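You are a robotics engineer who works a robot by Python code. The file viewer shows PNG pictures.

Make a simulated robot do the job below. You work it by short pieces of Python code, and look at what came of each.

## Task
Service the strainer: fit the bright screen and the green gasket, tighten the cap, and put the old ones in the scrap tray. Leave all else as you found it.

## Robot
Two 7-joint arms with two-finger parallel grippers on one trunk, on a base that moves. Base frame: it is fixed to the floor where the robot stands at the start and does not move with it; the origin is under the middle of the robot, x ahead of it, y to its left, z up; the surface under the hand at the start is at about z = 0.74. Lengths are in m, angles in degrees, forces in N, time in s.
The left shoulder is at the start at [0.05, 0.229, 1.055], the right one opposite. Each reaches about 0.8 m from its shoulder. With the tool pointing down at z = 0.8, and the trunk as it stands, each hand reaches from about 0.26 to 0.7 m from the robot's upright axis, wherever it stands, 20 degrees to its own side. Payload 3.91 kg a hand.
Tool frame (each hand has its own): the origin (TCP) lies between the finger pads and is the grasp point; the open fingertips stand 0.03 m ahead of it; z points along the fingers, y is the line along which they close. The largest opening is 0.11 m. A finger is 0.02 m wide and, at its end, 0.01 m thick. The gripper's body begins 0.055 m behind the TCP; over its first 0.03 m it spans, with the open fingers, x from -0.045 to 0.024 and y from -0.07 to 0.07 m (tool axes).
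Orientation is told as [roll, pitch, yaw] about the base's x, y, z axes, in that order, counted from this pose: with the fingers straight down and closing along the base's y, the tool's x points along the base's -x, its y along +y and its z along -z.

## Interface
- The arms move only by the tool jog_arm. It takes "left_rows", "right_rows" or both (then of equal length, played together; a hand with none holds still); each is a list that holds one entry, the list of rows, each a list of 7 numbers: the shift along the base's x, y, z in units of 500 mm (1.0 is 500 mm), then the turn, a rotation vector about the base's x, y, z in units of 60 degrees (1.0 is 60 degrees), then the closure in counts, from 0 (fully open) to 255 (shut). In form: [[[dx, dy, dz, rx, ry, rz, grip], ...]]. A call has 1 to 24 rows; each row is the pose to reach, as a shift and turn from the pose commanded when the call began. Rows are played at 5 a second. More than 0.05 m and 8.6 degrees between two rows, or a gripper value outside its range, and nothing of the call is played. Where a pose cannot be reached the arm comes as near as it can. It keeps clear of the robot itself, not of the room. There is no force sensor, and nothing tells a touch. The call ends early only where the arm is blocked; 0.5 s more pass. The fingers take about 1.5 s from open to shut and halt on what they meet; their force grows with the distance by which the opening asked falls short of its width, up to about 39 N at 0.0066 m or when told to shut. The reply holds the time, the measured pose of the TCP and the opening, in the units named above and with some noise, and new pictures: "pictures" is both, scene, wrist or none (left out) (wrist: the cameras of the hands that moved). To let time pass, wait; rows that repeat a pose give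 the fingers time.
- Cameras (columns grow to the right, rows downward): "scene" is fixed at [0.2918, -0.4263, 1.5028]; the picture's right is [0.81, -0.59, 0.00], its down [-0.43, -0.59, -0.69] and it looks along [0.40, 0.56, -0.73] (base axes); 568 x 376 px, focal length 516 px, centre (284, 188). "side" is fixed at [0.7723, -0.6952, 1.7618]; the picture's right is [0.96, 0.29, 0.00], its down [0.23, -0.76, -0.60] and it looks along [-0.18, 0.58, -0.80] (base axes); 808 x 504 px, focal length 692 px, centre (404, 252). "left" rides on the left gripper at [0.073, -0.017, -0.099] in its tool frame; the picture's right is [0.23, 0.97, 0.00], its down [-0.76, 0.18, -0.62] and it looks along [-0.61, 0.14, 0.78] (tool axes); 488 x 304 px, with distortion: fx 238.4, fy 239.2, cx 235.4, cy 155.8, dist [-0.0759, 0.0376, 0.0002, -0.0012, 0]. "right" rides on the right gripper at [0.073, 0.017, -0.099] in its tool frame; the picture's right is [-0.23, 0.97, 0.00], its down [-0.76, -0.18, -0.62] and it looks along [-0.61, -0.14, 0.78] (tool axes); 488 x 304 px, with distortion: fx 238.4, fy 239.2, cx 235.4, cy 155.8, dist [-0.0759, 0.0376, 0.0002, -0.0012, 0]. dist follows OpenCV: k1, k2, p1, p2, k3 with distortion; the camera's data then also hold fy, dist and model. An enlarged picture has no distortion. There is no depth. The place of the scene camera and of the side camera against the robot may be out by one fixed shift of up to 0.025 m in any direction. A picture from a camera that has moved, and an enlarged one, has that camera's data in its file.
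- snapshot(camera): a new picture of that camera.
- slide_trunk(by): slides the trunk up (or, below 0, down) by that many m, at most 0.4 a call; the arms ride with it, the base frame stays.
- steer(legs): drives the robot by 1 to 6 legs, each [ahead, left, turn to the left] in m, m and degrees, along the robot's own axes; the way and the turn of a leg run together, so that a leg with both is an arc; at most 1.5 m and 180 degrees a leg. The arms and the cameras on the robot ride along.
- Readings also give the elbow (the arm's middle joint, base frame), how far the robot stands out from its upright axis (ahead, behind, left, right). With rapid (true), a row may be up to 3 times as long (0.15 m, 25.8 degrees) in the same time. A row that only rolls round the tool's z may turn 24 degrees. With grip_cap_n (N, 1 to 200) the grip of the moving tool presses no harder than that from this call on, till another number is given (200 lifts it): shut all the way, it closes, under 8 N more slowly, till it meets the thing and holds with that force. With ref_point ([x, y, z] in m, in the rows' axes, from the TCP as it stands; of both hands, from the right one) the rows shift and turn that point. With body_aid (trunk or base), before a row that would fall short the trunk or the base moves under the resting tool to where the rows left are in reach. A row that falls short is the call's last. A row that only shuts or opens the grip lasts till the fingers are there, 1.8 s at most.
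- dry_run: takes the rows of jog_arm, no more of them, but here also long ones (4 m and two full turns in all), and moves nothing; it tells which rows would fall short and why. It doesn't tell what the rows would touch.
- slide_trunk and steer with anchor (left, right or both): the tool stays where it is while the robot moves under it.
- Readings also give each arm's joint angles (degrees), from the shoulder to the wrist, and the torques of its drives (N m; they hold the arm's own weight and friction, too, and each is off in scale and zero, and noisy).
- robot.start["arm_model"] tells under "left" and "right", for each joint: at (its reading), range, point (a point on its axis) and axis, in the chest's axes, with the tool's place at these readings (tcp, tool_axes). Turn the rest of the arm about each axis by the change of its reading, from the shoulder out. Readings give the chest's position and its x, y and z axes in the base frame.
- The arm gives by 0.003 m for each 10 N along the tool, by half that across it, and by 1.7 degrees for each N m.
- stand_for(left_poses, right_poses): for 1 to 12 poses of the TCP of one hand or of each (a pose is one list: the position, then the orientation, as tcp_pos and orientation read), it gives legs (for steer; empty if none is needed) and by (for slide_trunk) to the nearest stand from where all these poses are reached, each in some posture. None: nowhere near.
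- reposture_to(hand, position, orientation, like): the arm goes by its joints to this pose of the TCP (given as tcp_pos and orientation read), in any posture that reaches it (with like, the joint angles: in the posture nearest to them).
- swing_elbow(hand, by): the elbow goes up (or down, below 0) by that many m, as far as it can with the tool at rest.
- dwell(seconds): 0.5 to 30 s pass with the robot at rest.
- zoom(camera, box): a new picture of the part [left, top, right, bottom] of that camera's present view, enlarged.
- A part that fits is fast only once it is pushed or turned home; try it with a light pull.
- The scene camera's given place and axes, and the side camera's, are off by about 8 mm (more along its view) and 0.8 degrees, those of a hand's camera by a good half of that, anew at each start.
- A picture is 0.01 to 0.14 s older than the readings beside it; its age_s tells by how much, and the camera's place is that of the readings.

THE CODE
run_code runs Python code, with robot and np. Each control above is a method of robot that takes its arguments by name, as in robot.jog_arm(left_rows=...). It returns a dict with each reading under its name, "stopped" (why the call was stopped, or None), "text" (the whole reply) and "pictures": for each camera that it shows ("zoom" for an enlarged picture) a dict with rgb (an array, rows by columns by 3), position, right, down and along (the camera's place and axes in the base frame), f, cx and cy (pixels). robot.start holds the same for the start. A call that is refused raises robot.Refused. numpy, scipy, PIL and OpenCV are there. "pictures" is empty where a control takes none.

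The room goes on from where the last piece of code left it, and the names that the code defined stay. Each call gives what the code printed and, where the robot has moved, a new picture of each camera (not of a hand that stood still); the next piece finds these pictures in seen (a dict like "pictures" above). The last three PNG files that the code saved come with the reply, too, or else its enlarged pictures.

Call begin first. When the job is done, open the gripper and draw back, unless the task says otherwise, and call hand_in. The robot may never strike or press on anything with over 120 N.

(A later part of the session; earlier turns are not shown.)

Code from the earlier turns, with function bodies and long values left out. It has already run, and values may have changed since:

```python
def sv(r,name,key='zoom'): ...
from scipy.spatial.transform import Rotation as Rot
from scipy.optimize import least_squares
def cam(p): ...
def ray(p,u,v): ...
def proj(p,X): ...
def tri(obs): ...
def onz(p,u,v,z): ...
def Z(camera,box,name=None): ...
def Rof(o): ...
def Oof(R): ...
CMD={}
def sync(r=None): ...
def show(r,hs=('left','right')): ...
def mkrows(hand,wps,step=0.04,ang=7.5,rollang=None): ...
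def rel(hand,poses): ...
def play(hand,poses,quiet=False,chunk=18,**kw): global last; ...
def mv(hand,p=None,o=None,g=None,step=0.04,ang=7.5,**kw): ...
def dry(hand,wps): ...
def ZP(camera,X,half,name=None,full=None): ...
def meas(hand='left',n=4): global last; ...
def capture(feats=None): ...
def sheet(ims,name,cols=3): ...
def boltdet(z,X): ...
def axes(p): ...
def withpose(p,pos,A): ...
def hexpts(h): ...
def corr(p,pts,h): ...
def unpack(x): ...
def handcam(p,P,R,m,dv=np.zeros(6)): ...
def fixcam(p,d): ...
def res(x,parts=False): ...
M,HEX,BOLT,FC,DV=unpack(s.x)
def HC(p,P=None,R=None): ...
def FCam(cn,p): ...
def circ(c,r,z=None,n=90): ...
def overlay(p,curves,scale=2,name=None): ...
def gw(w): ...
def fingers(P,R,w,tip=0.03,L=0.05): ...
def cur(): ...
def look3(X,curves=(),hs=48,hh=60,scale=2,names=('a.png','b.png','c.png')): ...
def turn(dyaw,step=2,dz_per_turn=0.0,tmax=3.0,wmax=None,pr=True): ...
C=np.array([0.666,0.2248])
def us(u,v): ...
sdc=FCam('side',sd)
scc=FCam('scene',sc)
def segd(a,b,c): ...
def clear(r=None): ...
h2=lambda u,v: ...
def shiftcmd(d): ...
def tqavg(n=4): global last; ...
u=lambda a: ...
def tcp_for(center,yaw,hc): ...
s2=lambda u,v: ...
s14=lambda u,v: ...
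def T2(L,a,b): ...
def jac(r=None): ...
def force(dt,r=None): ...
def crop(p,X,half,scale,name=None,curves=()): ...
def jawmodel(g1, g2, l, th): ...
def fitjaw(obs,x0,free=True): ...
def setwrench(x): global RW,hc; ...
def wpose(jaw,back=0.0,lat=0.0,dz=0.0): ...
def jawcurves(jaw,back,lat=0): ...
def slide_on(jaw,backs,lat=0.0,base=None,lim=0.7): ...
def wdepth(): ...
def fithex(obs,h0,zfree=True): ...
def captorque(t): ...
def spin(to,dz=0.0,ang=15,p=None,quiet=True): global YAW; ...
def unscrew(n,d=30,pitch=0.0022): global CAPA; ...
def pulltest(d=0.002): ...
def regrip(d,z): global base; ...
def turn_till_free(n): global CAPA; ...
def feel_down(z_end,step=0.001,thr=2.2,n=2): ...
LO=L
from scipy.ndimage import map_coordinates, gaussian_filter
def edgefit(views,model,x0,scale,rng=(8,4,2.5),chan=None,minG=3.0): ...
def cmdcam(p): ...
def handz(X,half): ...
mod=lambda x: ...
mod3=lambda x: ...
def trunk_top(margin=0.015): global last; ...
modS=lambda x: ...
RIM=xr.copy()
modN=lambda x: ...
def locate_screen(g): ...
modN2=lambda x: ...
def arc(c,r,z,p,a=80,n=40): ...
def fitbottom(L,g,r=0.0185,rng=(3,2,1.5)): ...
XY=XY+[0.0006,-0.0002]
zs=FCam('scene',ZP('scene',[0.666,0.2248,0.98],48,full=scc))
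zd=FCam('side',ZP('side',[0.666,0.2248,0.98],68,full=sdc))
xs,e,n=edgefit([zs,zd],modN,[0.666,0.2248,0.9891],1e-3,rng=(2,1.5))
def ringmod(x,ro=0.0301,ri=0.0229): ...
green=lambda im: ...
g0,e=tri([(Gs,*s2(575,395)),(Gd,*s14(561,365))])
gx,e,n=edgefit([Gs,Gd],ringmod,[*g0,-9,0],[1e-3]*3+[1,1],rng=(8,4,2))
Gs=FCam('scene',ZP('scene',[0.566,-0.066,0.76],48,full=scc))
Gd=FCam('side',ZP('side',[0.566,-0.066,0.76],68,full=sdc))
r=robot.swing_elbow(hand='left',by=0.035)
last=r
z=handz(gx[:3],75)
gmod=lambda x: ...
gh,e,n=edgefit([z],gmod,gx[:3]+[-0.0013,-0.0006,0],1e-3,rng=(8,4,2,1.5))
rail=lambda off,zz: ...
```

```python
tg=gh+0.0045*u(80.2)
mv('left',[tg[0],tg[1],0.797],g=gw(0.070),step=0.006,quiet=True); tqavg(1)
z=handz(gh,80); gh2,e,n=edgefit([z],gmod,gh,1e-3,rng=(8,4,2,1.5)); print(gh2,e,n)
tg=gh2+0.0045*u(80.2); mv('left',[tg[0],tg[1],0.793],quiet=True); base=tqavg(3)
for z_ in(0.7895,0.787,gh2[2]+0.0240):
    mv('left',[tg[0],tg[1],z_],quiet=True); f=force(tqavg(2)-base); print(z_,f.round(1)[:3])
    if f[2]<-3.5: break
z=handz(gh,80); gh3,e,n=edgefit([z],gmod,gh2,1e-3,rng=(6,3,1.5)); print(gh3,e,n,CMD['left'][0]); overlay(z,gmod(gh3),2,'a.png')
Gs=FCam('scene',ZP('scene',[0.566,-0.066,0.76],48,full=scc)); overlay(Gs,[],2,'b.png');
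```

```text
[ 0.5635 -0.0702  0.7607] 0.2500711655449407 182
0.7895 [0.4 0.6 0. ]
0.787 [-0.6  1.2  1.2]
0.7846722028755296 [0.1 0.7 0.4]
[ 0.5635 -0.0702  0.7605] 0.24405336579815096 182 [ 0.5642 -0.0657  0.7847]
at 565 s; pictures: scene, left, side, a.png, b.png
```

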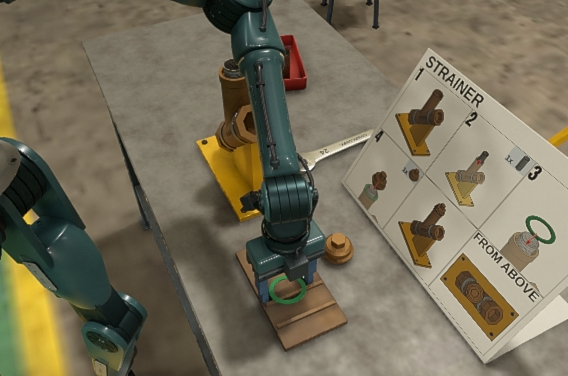

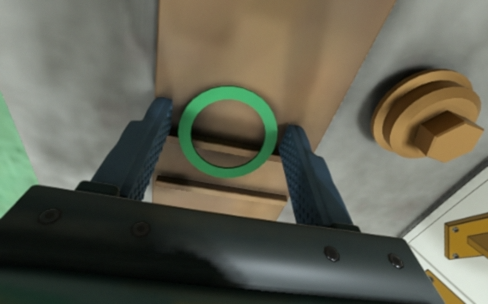

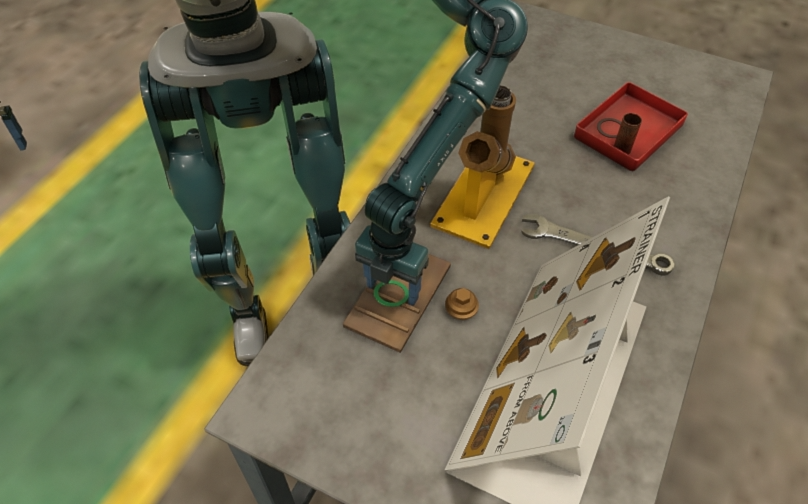

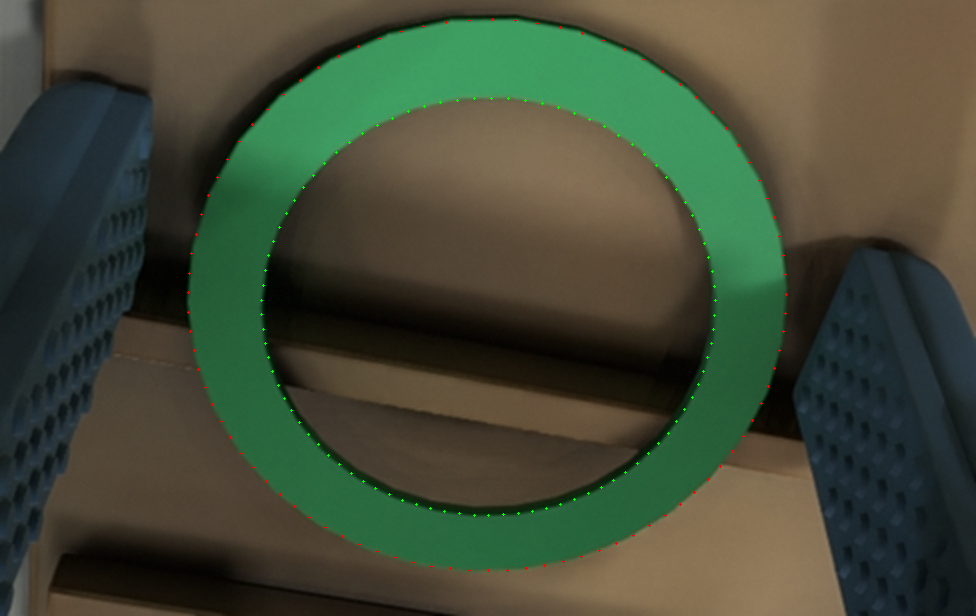

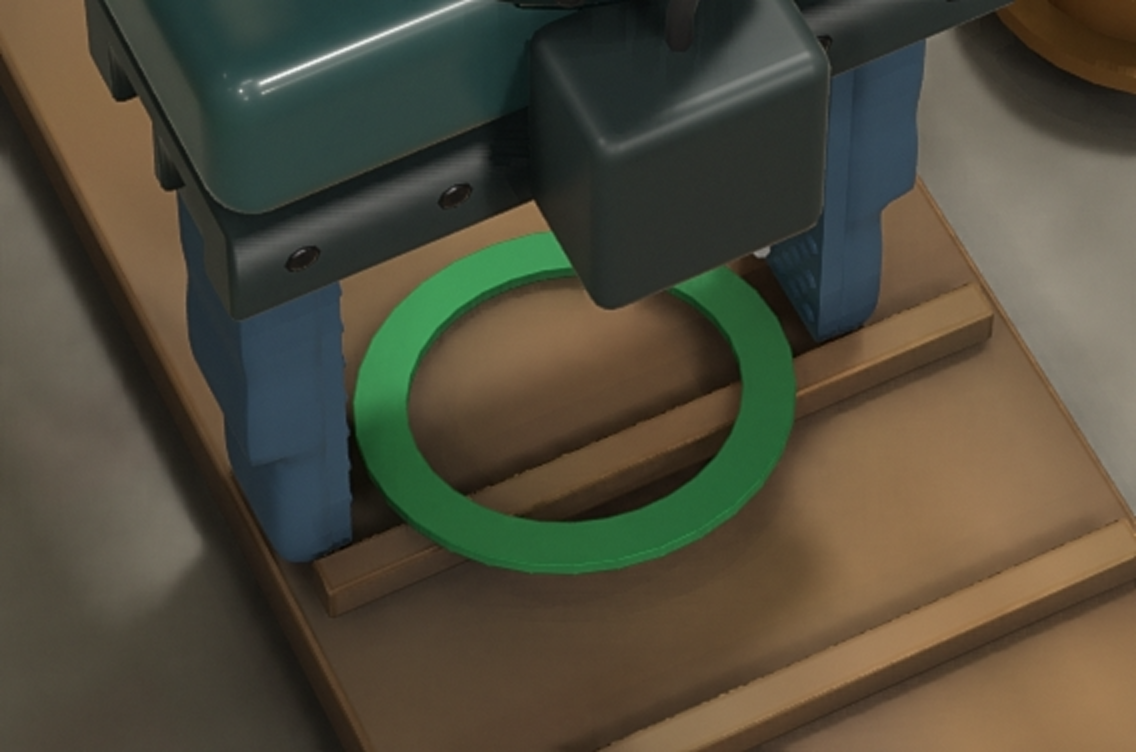

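```python
mv('left',g=255,grip_cap_n=12); tqavg(2); show(last,['left'])
p,R=CMD['left']; mv('left',p+[0,0,0.012],step=0.003,quiet=True); mv('left',p+[0,0,0.04],step=0.01); tqavg(1)
z=handz(gh3+[0,0,0.04],85); rm=lambda x:ringmod(x,0.0300,0.0228)
gi,e,n=edgefit([z],rm,[*(gh3+[0,0,0.04]),*gx[3:]],[1e-3]*3+[1,1],rng=(8,4,2,1.5)); print(gi,e,n); overlay(z,rm(gi),2,'a.png')
Gs=FCam('scene',ZP('scene',gi[:3],48,full=scc)); Gd=FCam('side',ZP('side',gi[:3],68,full=sdc)); sheet([overlay(Gs,[],1.4),overlay(Gd,[],1)],'b.png',2)
```

```text
left [ 0.5653 -0.0651  0.7836] [  0.3   0.1 -99.8] w 0.0599 q [  59.7   37.3 -100.3   81.9   66.9  -59.6   14.6] tq [15.99  1.22  5.5   2.85  0.08 -0.02 -0.01]
left [ 0.5653 -0.0651  0.7836] [  0.3   0.1 -99.8] w 0.0602 q [  59.7   37.3 -100.3   81.9   66.9  -59.6   14.6] tq [16.08  1.67  5.2   2.75  0.08 -0.04 -0.03]
left [ 0.5647 -0.0646  0.8248] [  0.3   0.1 -99.8] w 0.0602 q [  64.2   40.7 -100.3   89.    68.5  -63.6   16.6] tq [16.32  1.63  5.74  2.59  0.15 -0.08  0.03]
[  0.5631  -0.0701   0.8006 -10.3167   2.1073] 0.2529726821056963 165
at 570 s; pictures: scene, left, side, a.png, b.png
```

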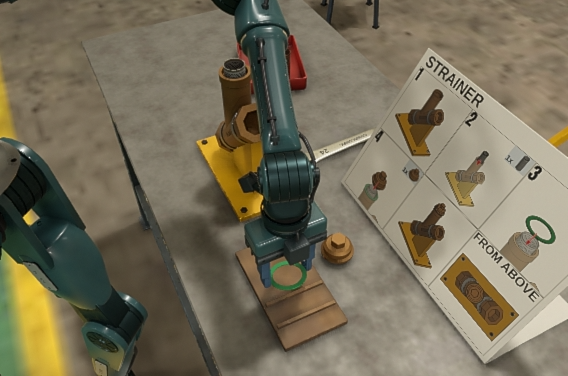

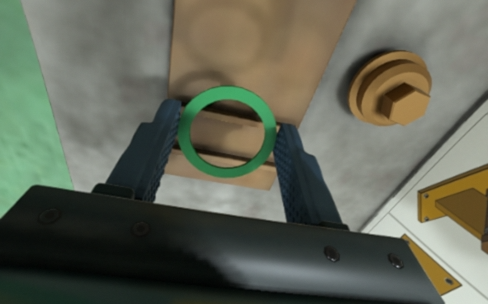

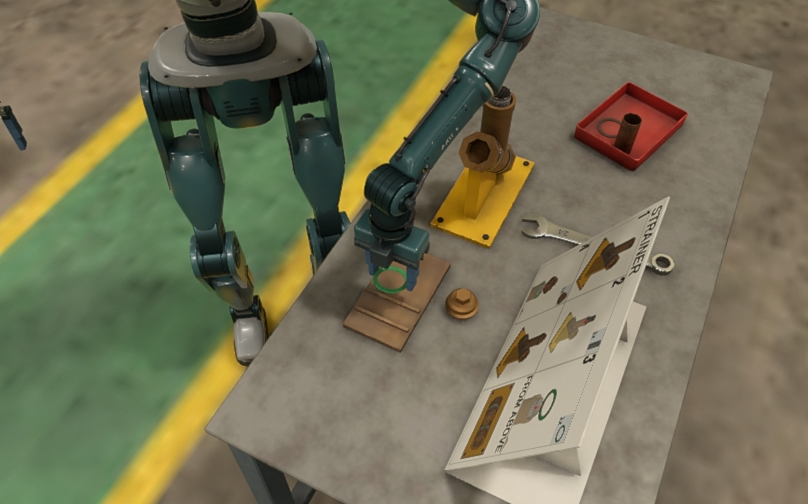

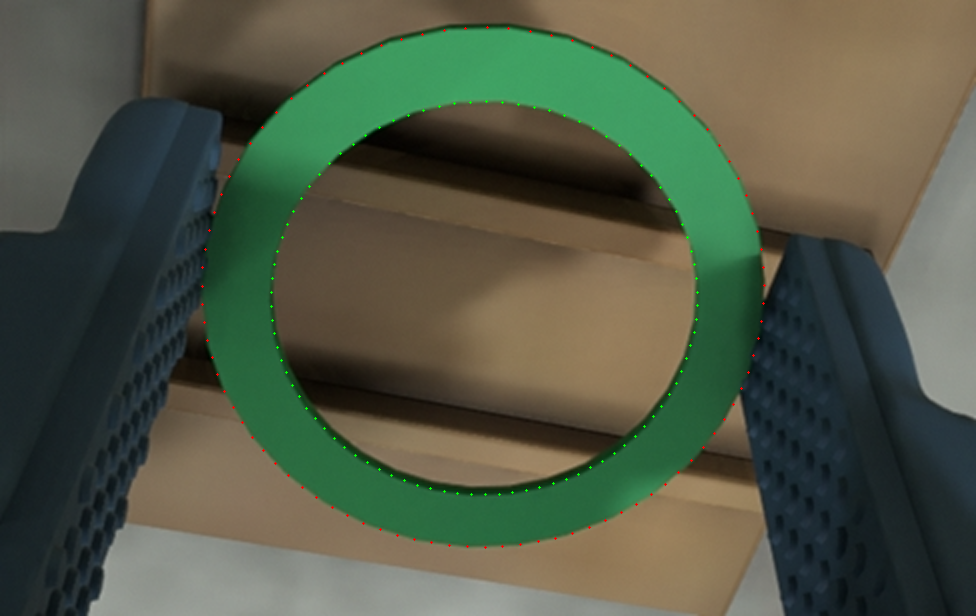

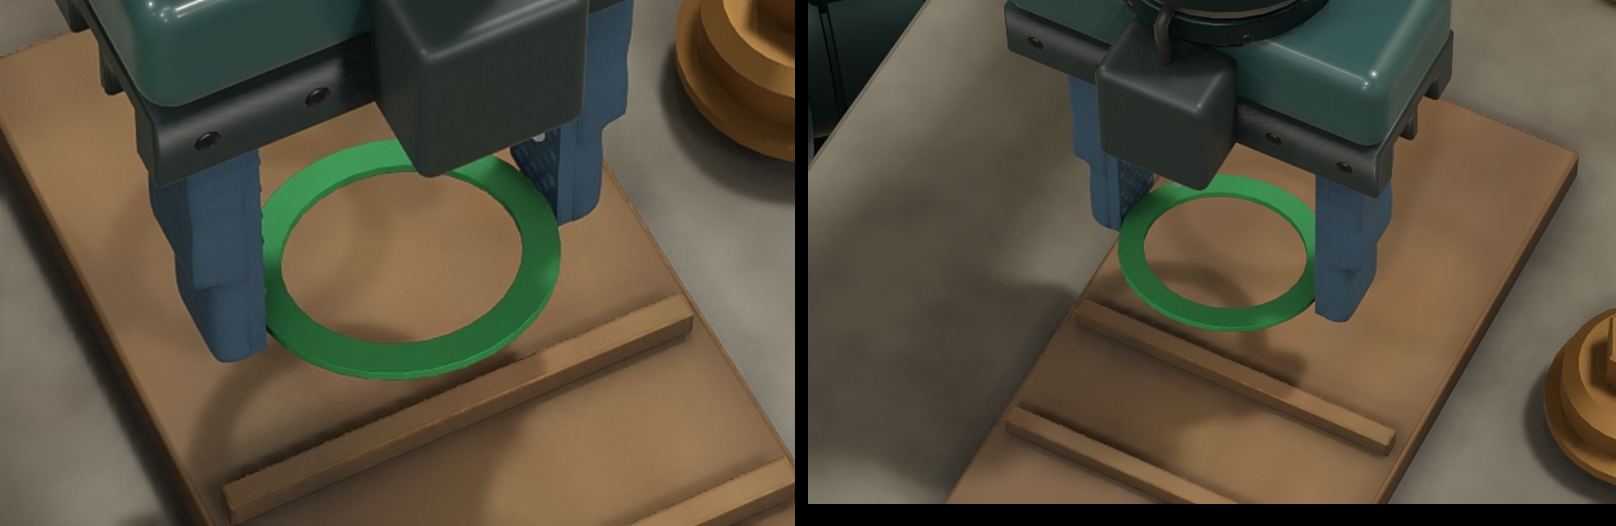

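```python
P,R=CMD['left']; GC=(gi[:3]-P)@R; Rg=Rot.from_euler('xy',gi[3:5],degrees=True).as_matrix(); RH=Rg.T@R; print(GC,Oof(RH))
def gpose(c): return np.array(c)-RH@GC,RH
mv('left',[0.565,-0.06,0.95],step=0.025,quiet=True); mv('left',[0.59,0.02,1.06],step=0.025,quiet=True)
mv('left',*gpose([0.666,0.2248,1.035]),step=0.025,ang=3); mv('left',*gpose([0.666,0.2248,0.999]),step=0.008); tqavg(2)
def measure_ring(g):
    zs=FCam('scene',ZP('scene',[0.666,0.2248,0.985],48,full=scc)); zd=FCam('side',ZP('side',[0.666,0.2248,0.985],68,full=sdc))
    x,e,n=edgefit([zs,zd],rm,g,[1e-3]*3+[1,1],rng=(8,4,2,1.5)); print('ring',x,e,n,'off',x[:2]-C)
    overlay(zs,rm(x),2,'a.png'); overlay(zd,rm(x),1.4,'b.png'); return x
x=measure_ring([0.666,0.2248,0.999,0,0])
z=handz([0.666,0.2248,0.99],80); overlay(z,[circ(C,RIM[0],0.975),circ(C,0.0185,0.9889)]+rm(np.array([0.666,0.2248,0.999,0,0])),2,'c.png');
```

```text
[-0.0045 -0.0004  0.024 ] [  0.301   10.5232 -99.9625]
left [0.6669 0.2264 1.0589] [  0.1  10.7 -99.9] w 0.0602 q [ 81.2 106.1 -86.4 132.3  86.2 -95.2 -12.5] tq [ 2.07  1.5   6.04 -0.17  0.07 -0.31  0.04]
left [0.6663 0.2256 1.0223] [  0.5  10.5 -99.8] w 0.0602 q [ 79.4 104.8 -92.7 131.7  80.8 -88.9 -11. ] tq [ 2.66  1.87  5.42  0.98  0.04 -0.14  0.09]
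ring [ 0.667   0.2247  0.998   0.0695 -0.2145] 0.2613212195119207 287 off [ 0.001  -0.0001]
at 578 s; pictures: scene, left, side, a.png, b.png, c.png
```

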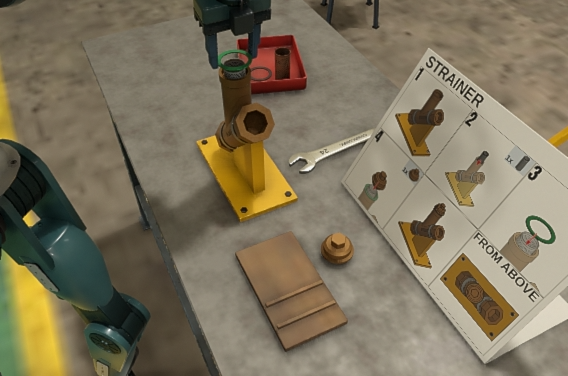

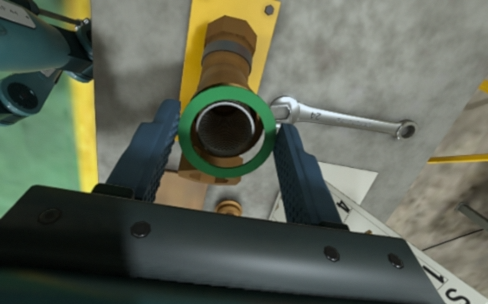

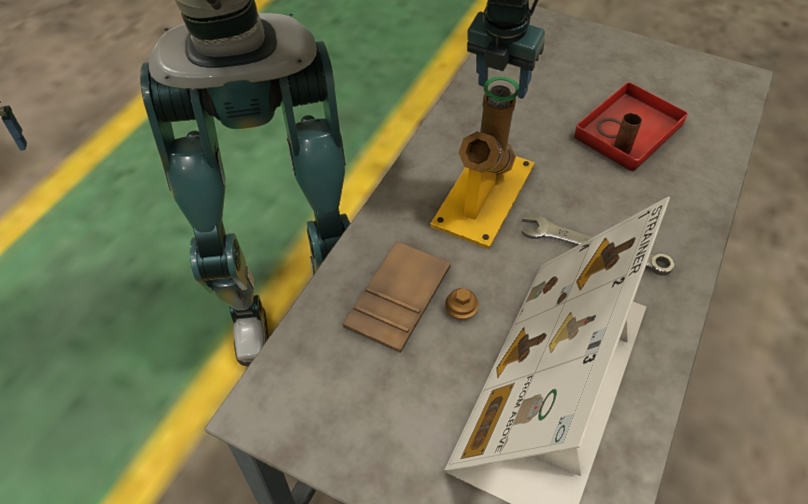

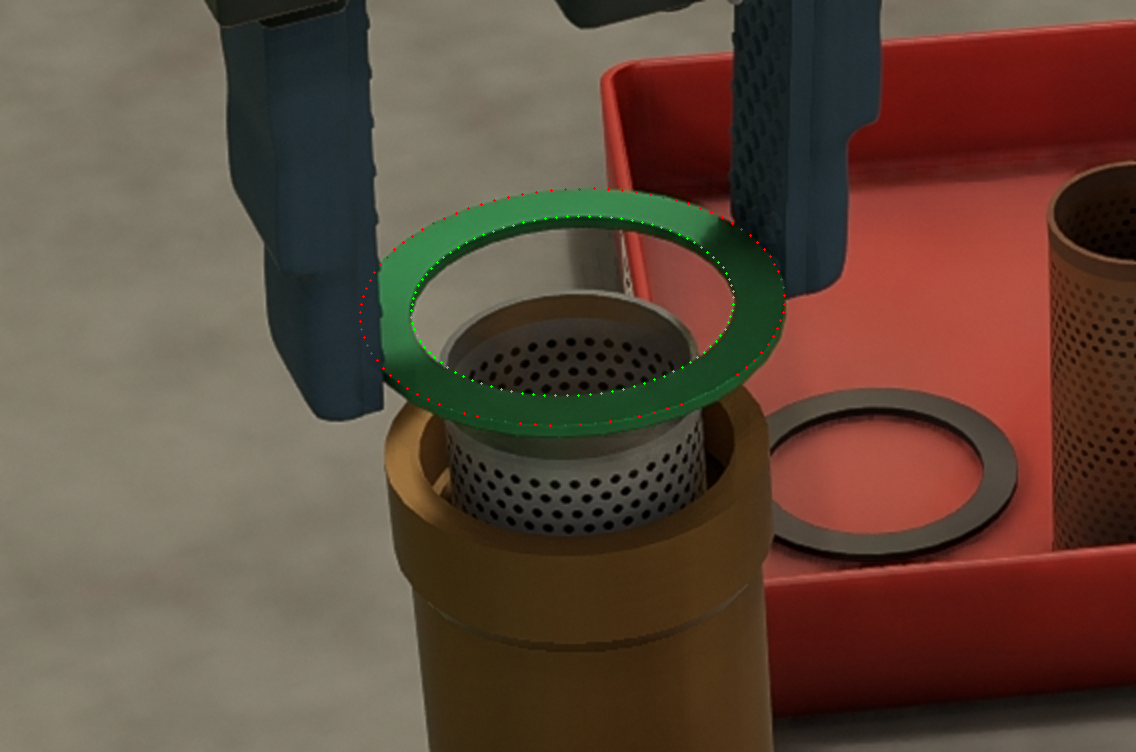

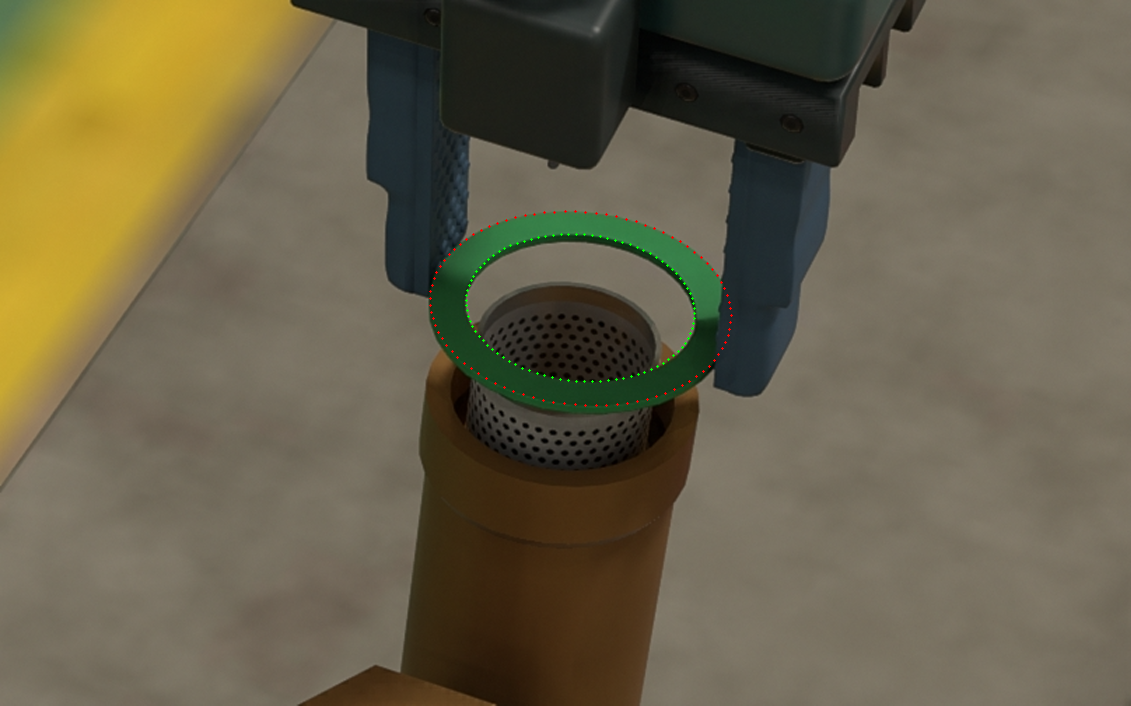

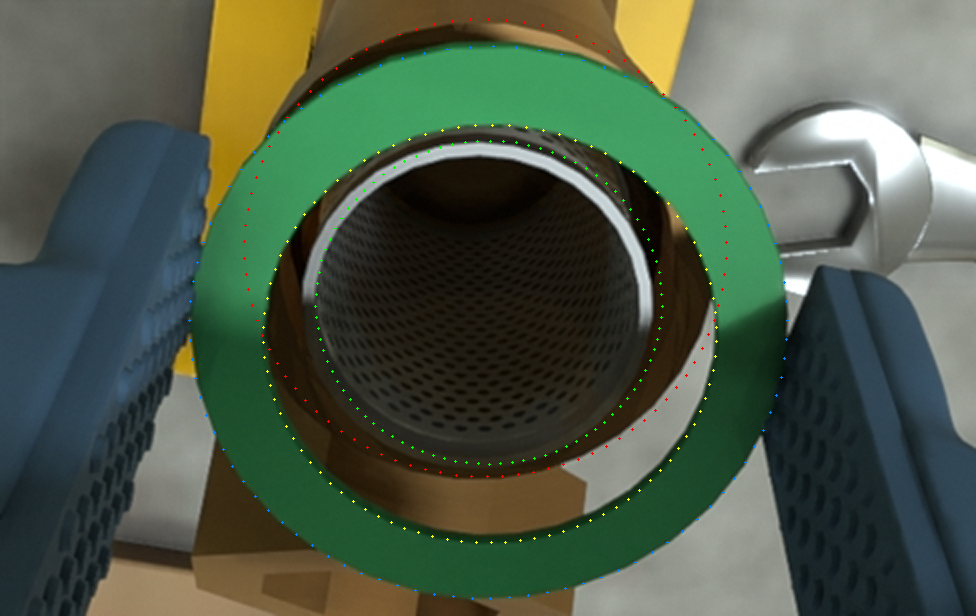

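```python
def servo_ring(x,ztop):
    p,R=CMD['left']; mv('left',p+[C[0]-x[0],C[1]-x[1],ztop-x[2]],R,step=0.003,quiet=True); tqavg(1); return measure_ring([*C,ztop,0,0])
x=servo_ring(x,0.992); x=servo_ring(x,0.985); x=servo_ring(x,0.9805); x=servo_ring(x,0.9785)
```

```text
ring [ 0.6658  0.2247  0.9924 -0.0295  0.0457] 0.25855776296472976 274 off [-0.0002 -0.0001]
ring [ 0.6661  0.2242  0.9844  2.1927 -0.5663] 0.5531680120079776 218 off [ 0.0001 -0.0006]
ring [ 0.6666  0.225   0.9809  2.1892 -0.5249] 0.48699770843048573 174 off [0.0006 0.0002]
ring [ 0.6659  0.2241  0.9781  2.4212 -0.5954] 0.3991966624158636 175 off [-0.0001 -0.0007]
at 583 s; pictures: scene, left, side, a.png, b.png
```

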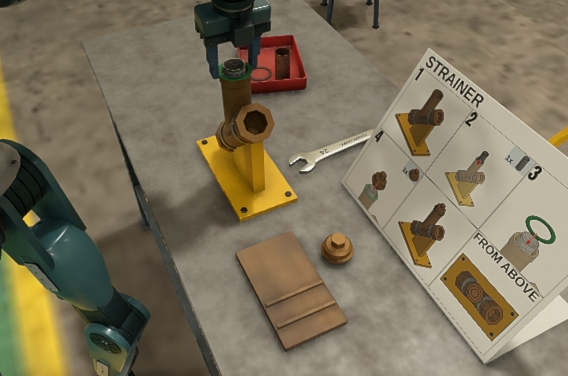

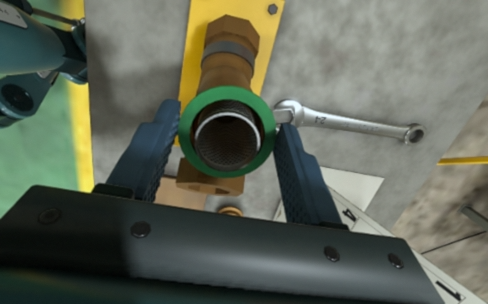

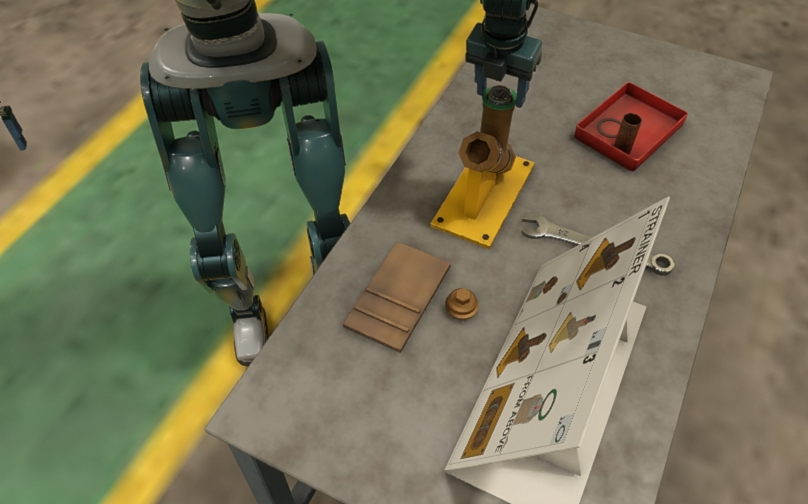

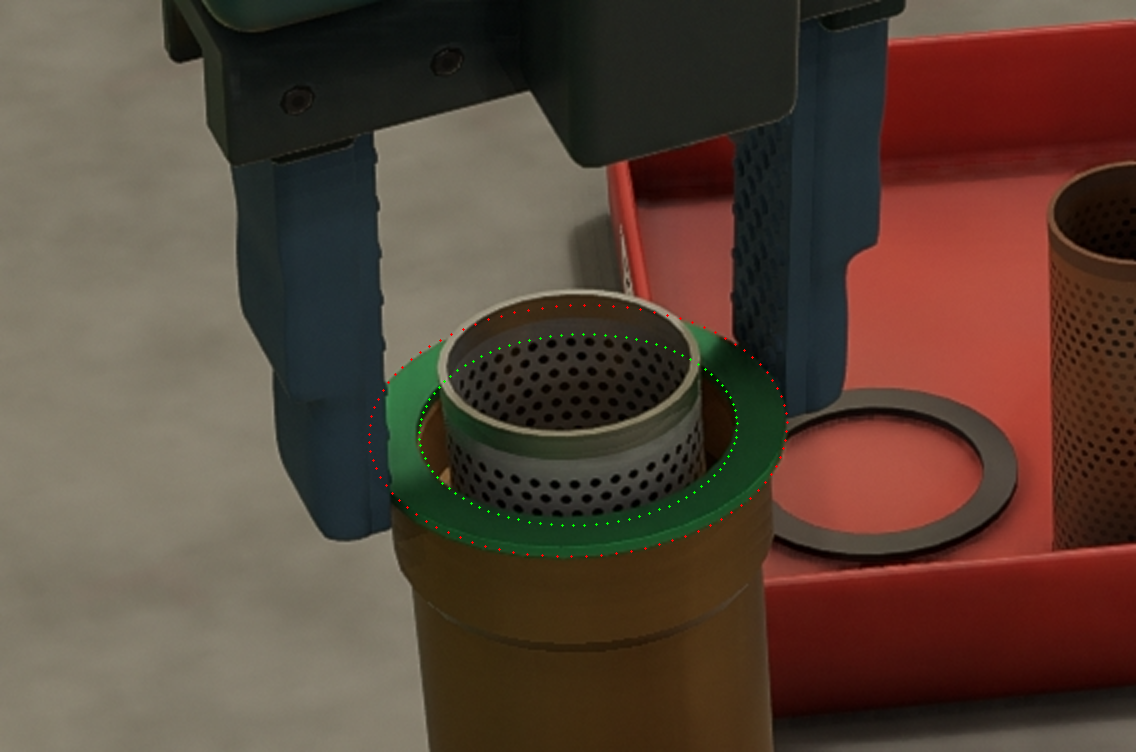

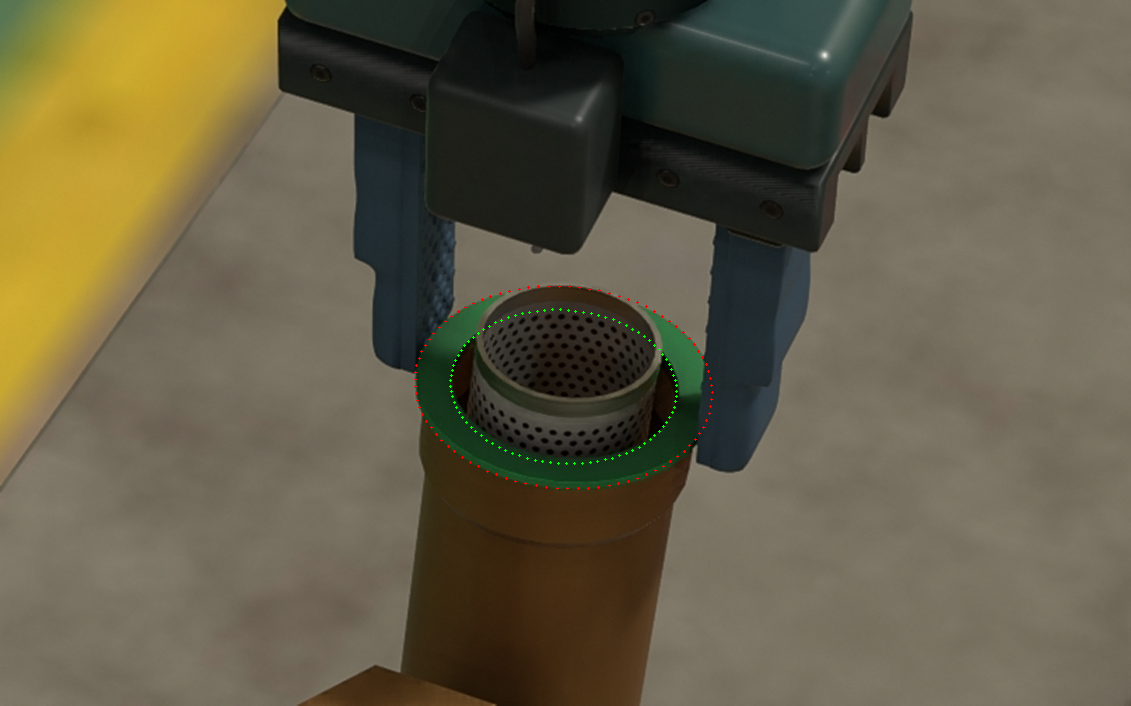

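```python
def edgefit2(views,model,x0,scale,rng=(3,2,1.5),minG=2.0):
    x=np.array(x0,float); ims=[gaussian_filter(p['rgb'].astype(float),(0.7,0.7,0)) for p in views]
    for R_ in rng:
        obs=[]
        for vi,(p,im) in enumerate(zip(views,ims)):
            H,W=im.shape[:2]
            for ci,c in enumerate(model(x,p)):
                q=proj(p,c); tg=np.gradient(q,axis=0); nn=np.stack([tg[:,1],-tg[:,0]],1); nn/=np.linalg.norm(nn,axis=1)[:,None]
                s_=np.arange(-R_,R_+.01,0.2); pts=q[:,None,:]+s_[None,:,None]*nn[:,None,:]
                prof=np.stack([map_coordinates(im[...,k],[pts[...,1],pts[...,0]],order=3) for k in range(3)],-1)
                g=np.linalg.norm(np.gradient(prof,axis=1),axis=-1)*5; k=g.argmax(1)
                ok=(g.max(1)>minG)&(k>0)&(k<len(s_)-1)&(q[:,0]>R_)&(q[:,0]<W-R_-1)&(q[:,1]>R_)&(q[:,1]<H-R_-1)
                obs.append((vi,ci,np.where(ok)[0],pts[np.arange(len(q)),k][ok],nn[ok]))
        def f(xx):
            cs=[model(xx,p) for p in views]; return np.concatenate([np.sum((proj(views[vi],cs[vi][ci][idx])-e)*nn,1) for vi,ci,idx,e,nn in obs if len(idx)])
        s=least_squares(f,x,loss='cauchy',f_scale=0.5,x_scale=scale); x=s.x
    return x,round(float(np.median(np.abs(s.fun))),2),len(s.fun)
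def arc2(c,r,z,p,a0,a1,n=25):
    d=p['position']-np.array([c[0],c[1],z]); t=np.arctan2(d[1],d[0])+np.radians(np.linspace(a0,a1,n)); return np.stack([c[0]+r*np.cos(t),c[1]+r*np.sin(t),z+0*t],1)
gm=lambda x,p:[arc2(x,0.0228,x[2],p,-110,110,60),arc2(x,0.0300,x[2]-0.002,p,-70,70,40),arc2(x,0.030,x[2],p,90,135),arc2(x,0.030,x[2],p,-135,-90)]
def measure_ring(g,save=True):
    zs=FCam('scene',ZP('scene',[0.666,0.2248,0.985],48,full=scc)); zd=FCam('side',ZP('side',[0.666,0.2248,0.985],68,full=sdc))
    x,e,n=edgefit2([zs,zd],gm,g[:3],1e-3,rng=(4,2,1.5)); print('ring',x,e,n,'off',x[:2]-C)
    if save: overlay(zs,gm(x,zs),2,'a.png'); overlay(zd,gm(x,zd),1.4,'b.png')
    return x
print('old gasket',edgefit2([LO['scene'],LO['side']],gm,[0.666,0.2248,0.9772],1e-3))
x=measure_ring([0.666,0.2248,0.979])
```

```text
old gasket (array([0.6659, 0.2246, 0.977 ]), 0.32, 281)
ring [0.6661 0.2247 0.9783] 0.32 260 off [ 0.0001 -0.0001]
at 583 s; pictures: a.png, b.png
```

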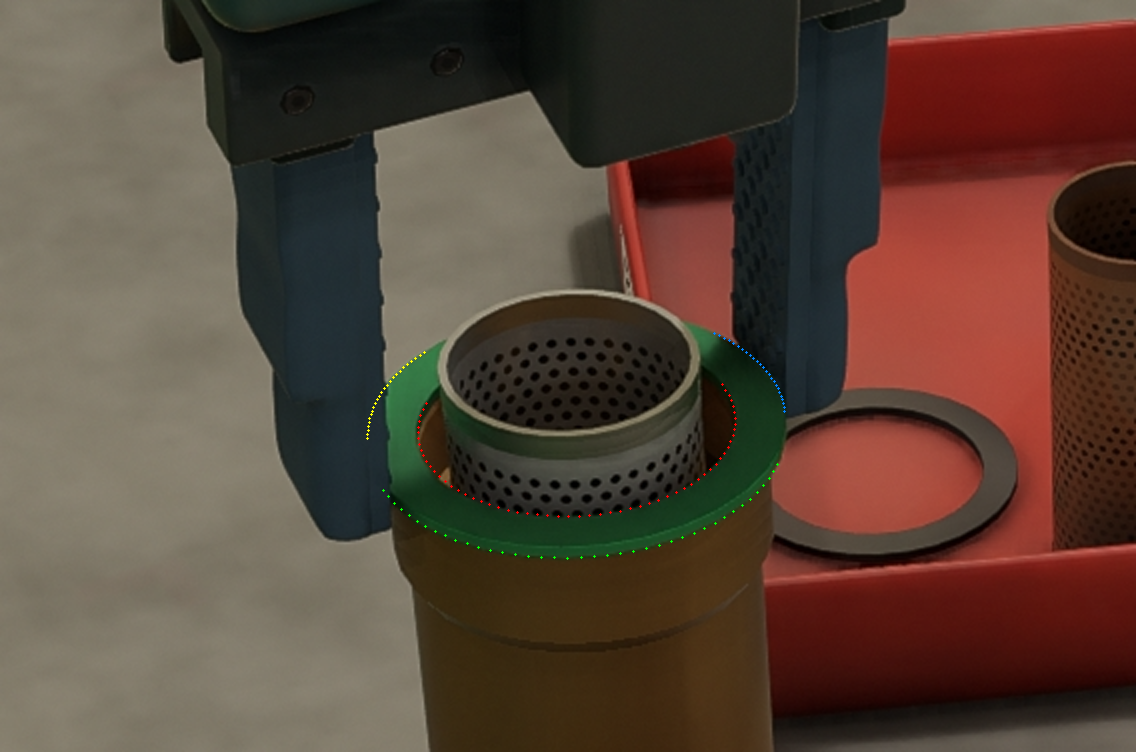

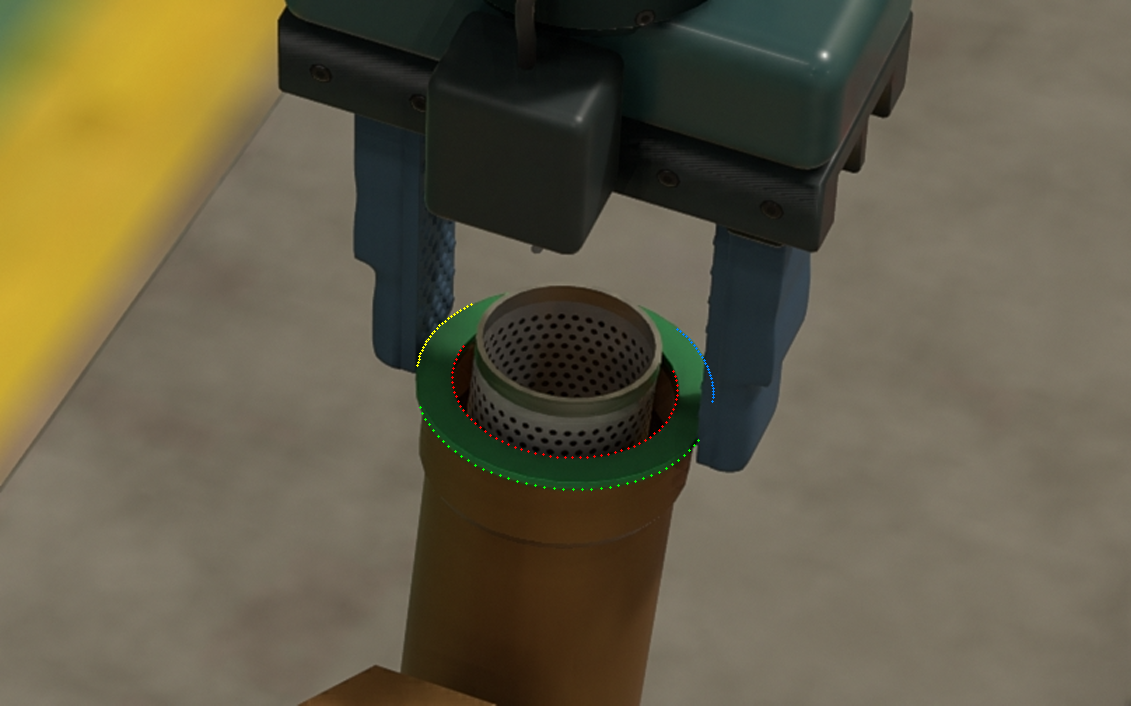

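```python
p,R=CMD['left']; mv('left',p+[-0.0001,0,-0.0008],R,quiet=True); tqavg(1); x=measure_ring([0.666,0.2247,0.9775],False)
p,R=CMD['left']; mv('left',p+[0,0,0.9768-x[2]],R,quiet=True); tqavg(1); x=measure_ring([0.666,0.2247,0.977],False)
mv('left',g=gw(0.066),quiet=True); tqavg(1); mv('left',g=gw(0.076),quiet=True); show(last,['left'])
p,R=CMD['left']; mv('left',p+[0,0,0.03],R,step=0.006,quiet=True); mv('left',p+[0,0,0.07],R,step=0.02,quiet=True); tqavg(1)
x=measure_ring([0.666,0.2247,0.977])
z=handz([0.666,0.2248,0.98],55); overlay(z,[],2,'c.png');
```

```text
ring [0.6658 0.2249 0.978 ] 0.32 251 off [-0.0002  0.0001]
ring [0.6658 0.2247 0.9773] 0.31 248 off [-0.0002 -0.0001]
left [0.6655 0.2246 1.001 ] [  0.5  10.6 -99.9] w 0.0761 q [ 76.9 103.7 -95.3 130.9  78.  -84.8  -9.9] tq [ 2.61  1.96  5.22  1.7   0.06 -0.25 -0.01]
ring [0.6658 0.2248 0.9771] 0.48 279 off [-0.0002  0.    ]
at 590 s; pictures: scene, left, side, a.png, b.png, c.png
```

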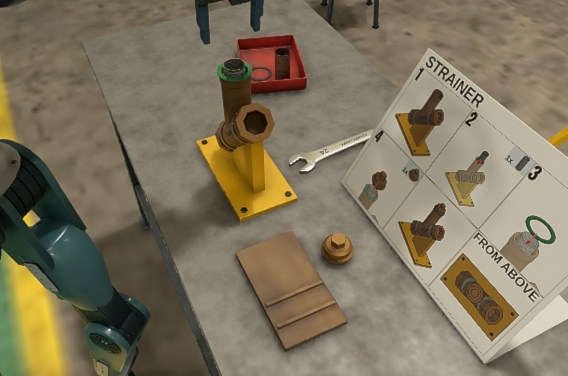

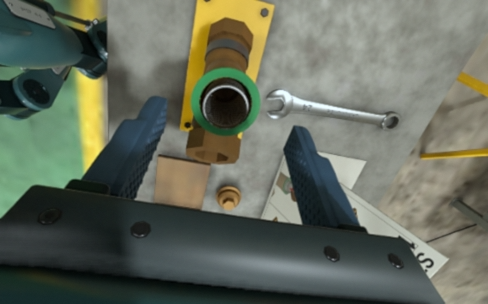

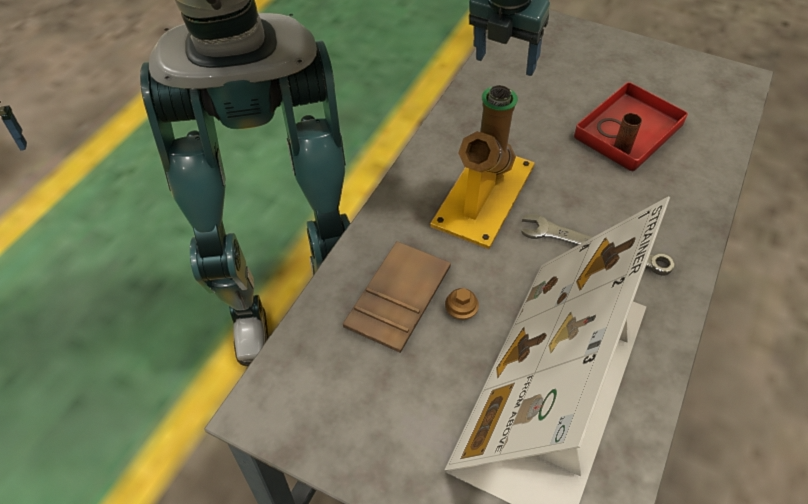

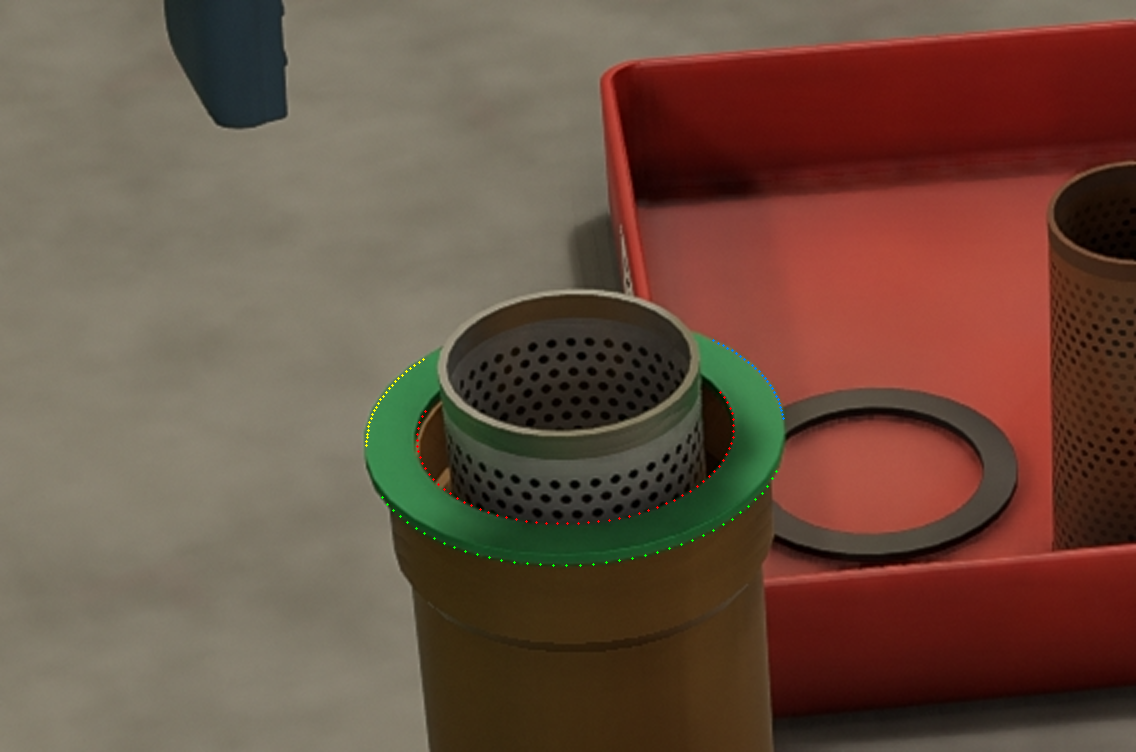

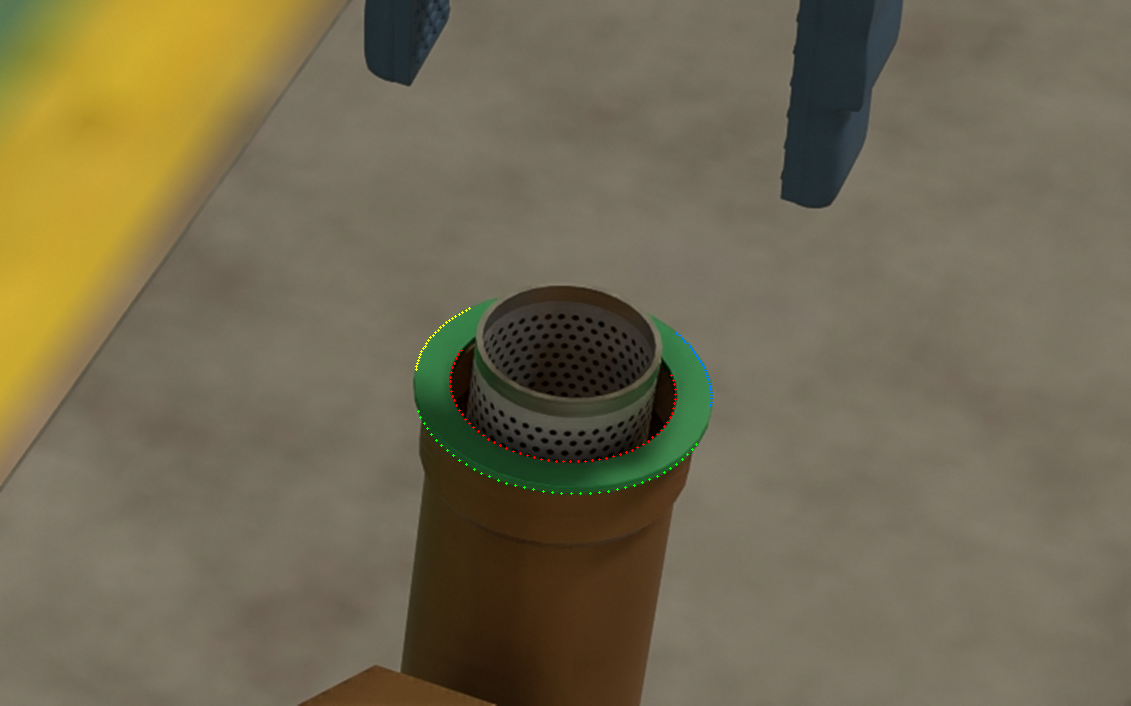

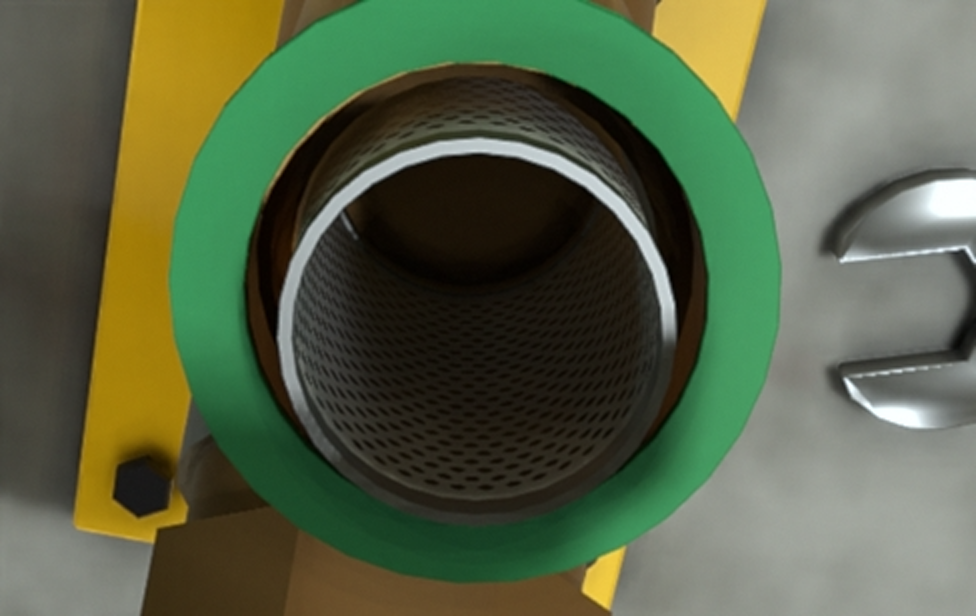

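```python
import inspect
mv('left',[0.666,0.2248,1.10],[0,0,-76.7],g=gw(0.045),grip_cap_n=200); YAW=-76.7
dry('left',[([0.685,0.05,1.09],None),([0.685,-0.05,1.0],None),([0.685,-0.05,0.88],None),([0.685,-0.05,0.799],None)]) if False else None
mv('left',[0.68,0.08,1.10]); clear()
mv('left',[0.685,-0.05,1.0]); clear()
mv('left',[0.685,-0.05,0.90]); clear()
```

```text
left [0.6684 0.2248 1.0988] [  0.    0.  -76.7] w 0.045 q [ 85.4 113.3 -79.3 132.8  95.7 -93.5   4.3] tq [0.62 0.71 4.9  0.18 0.   0.05 0.04]
left [0.679  0.0782 1.0993] [  0.    0.1 -76.7] w 0.045 q [ 81.9  82.  -76.2 117.1  91.7 -95.8  19.4] tq [ 9.87  1.48  6.32  0.99  0.06  0.11 -0.1 ]
shoulder [0.3935 0.2843 1.2627] elbow [0.6908 0.378  1.2608] d upper 0.296 d fore 0.275
left [ 0.6877 -0.0514  0.9993] [  0.    0.2 -76.8] w 0.045 q [ 79.   57.2 -87.8  92.2  83.8 -83.4  19.6] tq [15.58  1.62  6.66  1.68  0.    0.05  0.07]
shoulder [0.3935 0.285  1.2606] elbow [0.6999 0.2471 1.2278] d upper 0.231 d fore 0.225
left [ 0.6849 -0.0508  0.9011] [  0.1   0.1 -76.9] w 0.045 q [ 68.5  53.2 -89.9  85.4  78.2 -72.2  18.5] tq [15.48  2.4   6.18  2.29  0.03  0.08  0.05]
shoulder [0.3935 0.285  1.2606] elbow [0.6922 0.2322 1.1868] d upper 0.189 d fore 0.176
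at 595 s; pictures: scene, left, side
```

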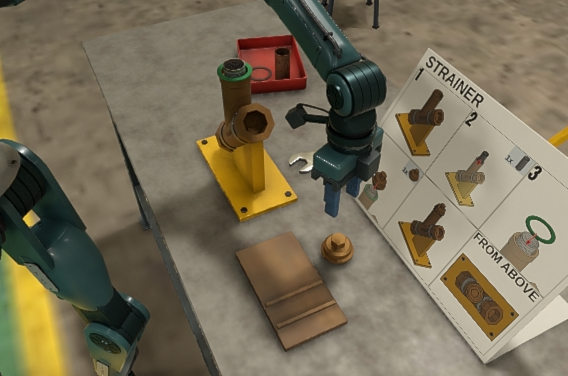

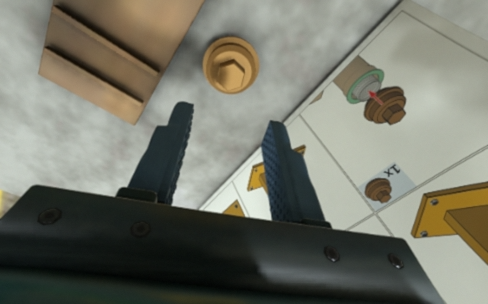

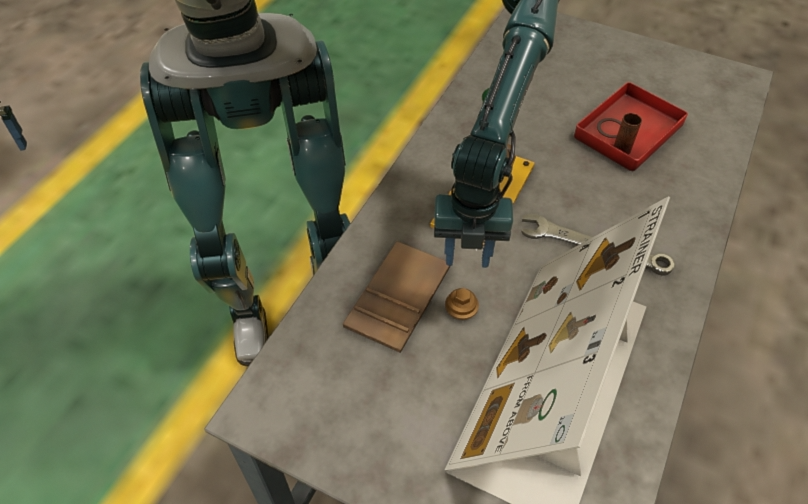

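```python
last=robot.swing_elbow(hand='left',by=0.03); clear()
mv('left',[0.685,-0.05,0.835]); clear()
print(HEX)
hp=np.array([0.685,-0.05,0.781,np.radians(-76.7),0.0128])
L=look3([0.685,-0.05,0.772],[hexpts(hp),circ([0.685,-0.05],0.029,0.7517)],hs=36,hh=50)
```

```text
shoulder [0.3941 0.2849 1.2633] elbow [0.6965 0.2212 1.2196] d upper 0.222 d fore 0.202
left [ 0.6844 -0.0493  0.8346] [  0.1   0.1 -76.9] w 0.045 q [  72.8   47.3 -108.1   77.1   84.3  -57.7   17.8] tq [16.93  2.13  5.27  1.15  0.    0.11  0.01]
shoulder [0.3943 0.2848 1.2606] elbow [0.6868 0.2023 1.1875] d upper 0.19 d fore 0.171
[0.666  0.2248 1.0103 0.358  0.0128]
at 596 s; pictures: scene, left, side, a.png, b.png, c.png
```

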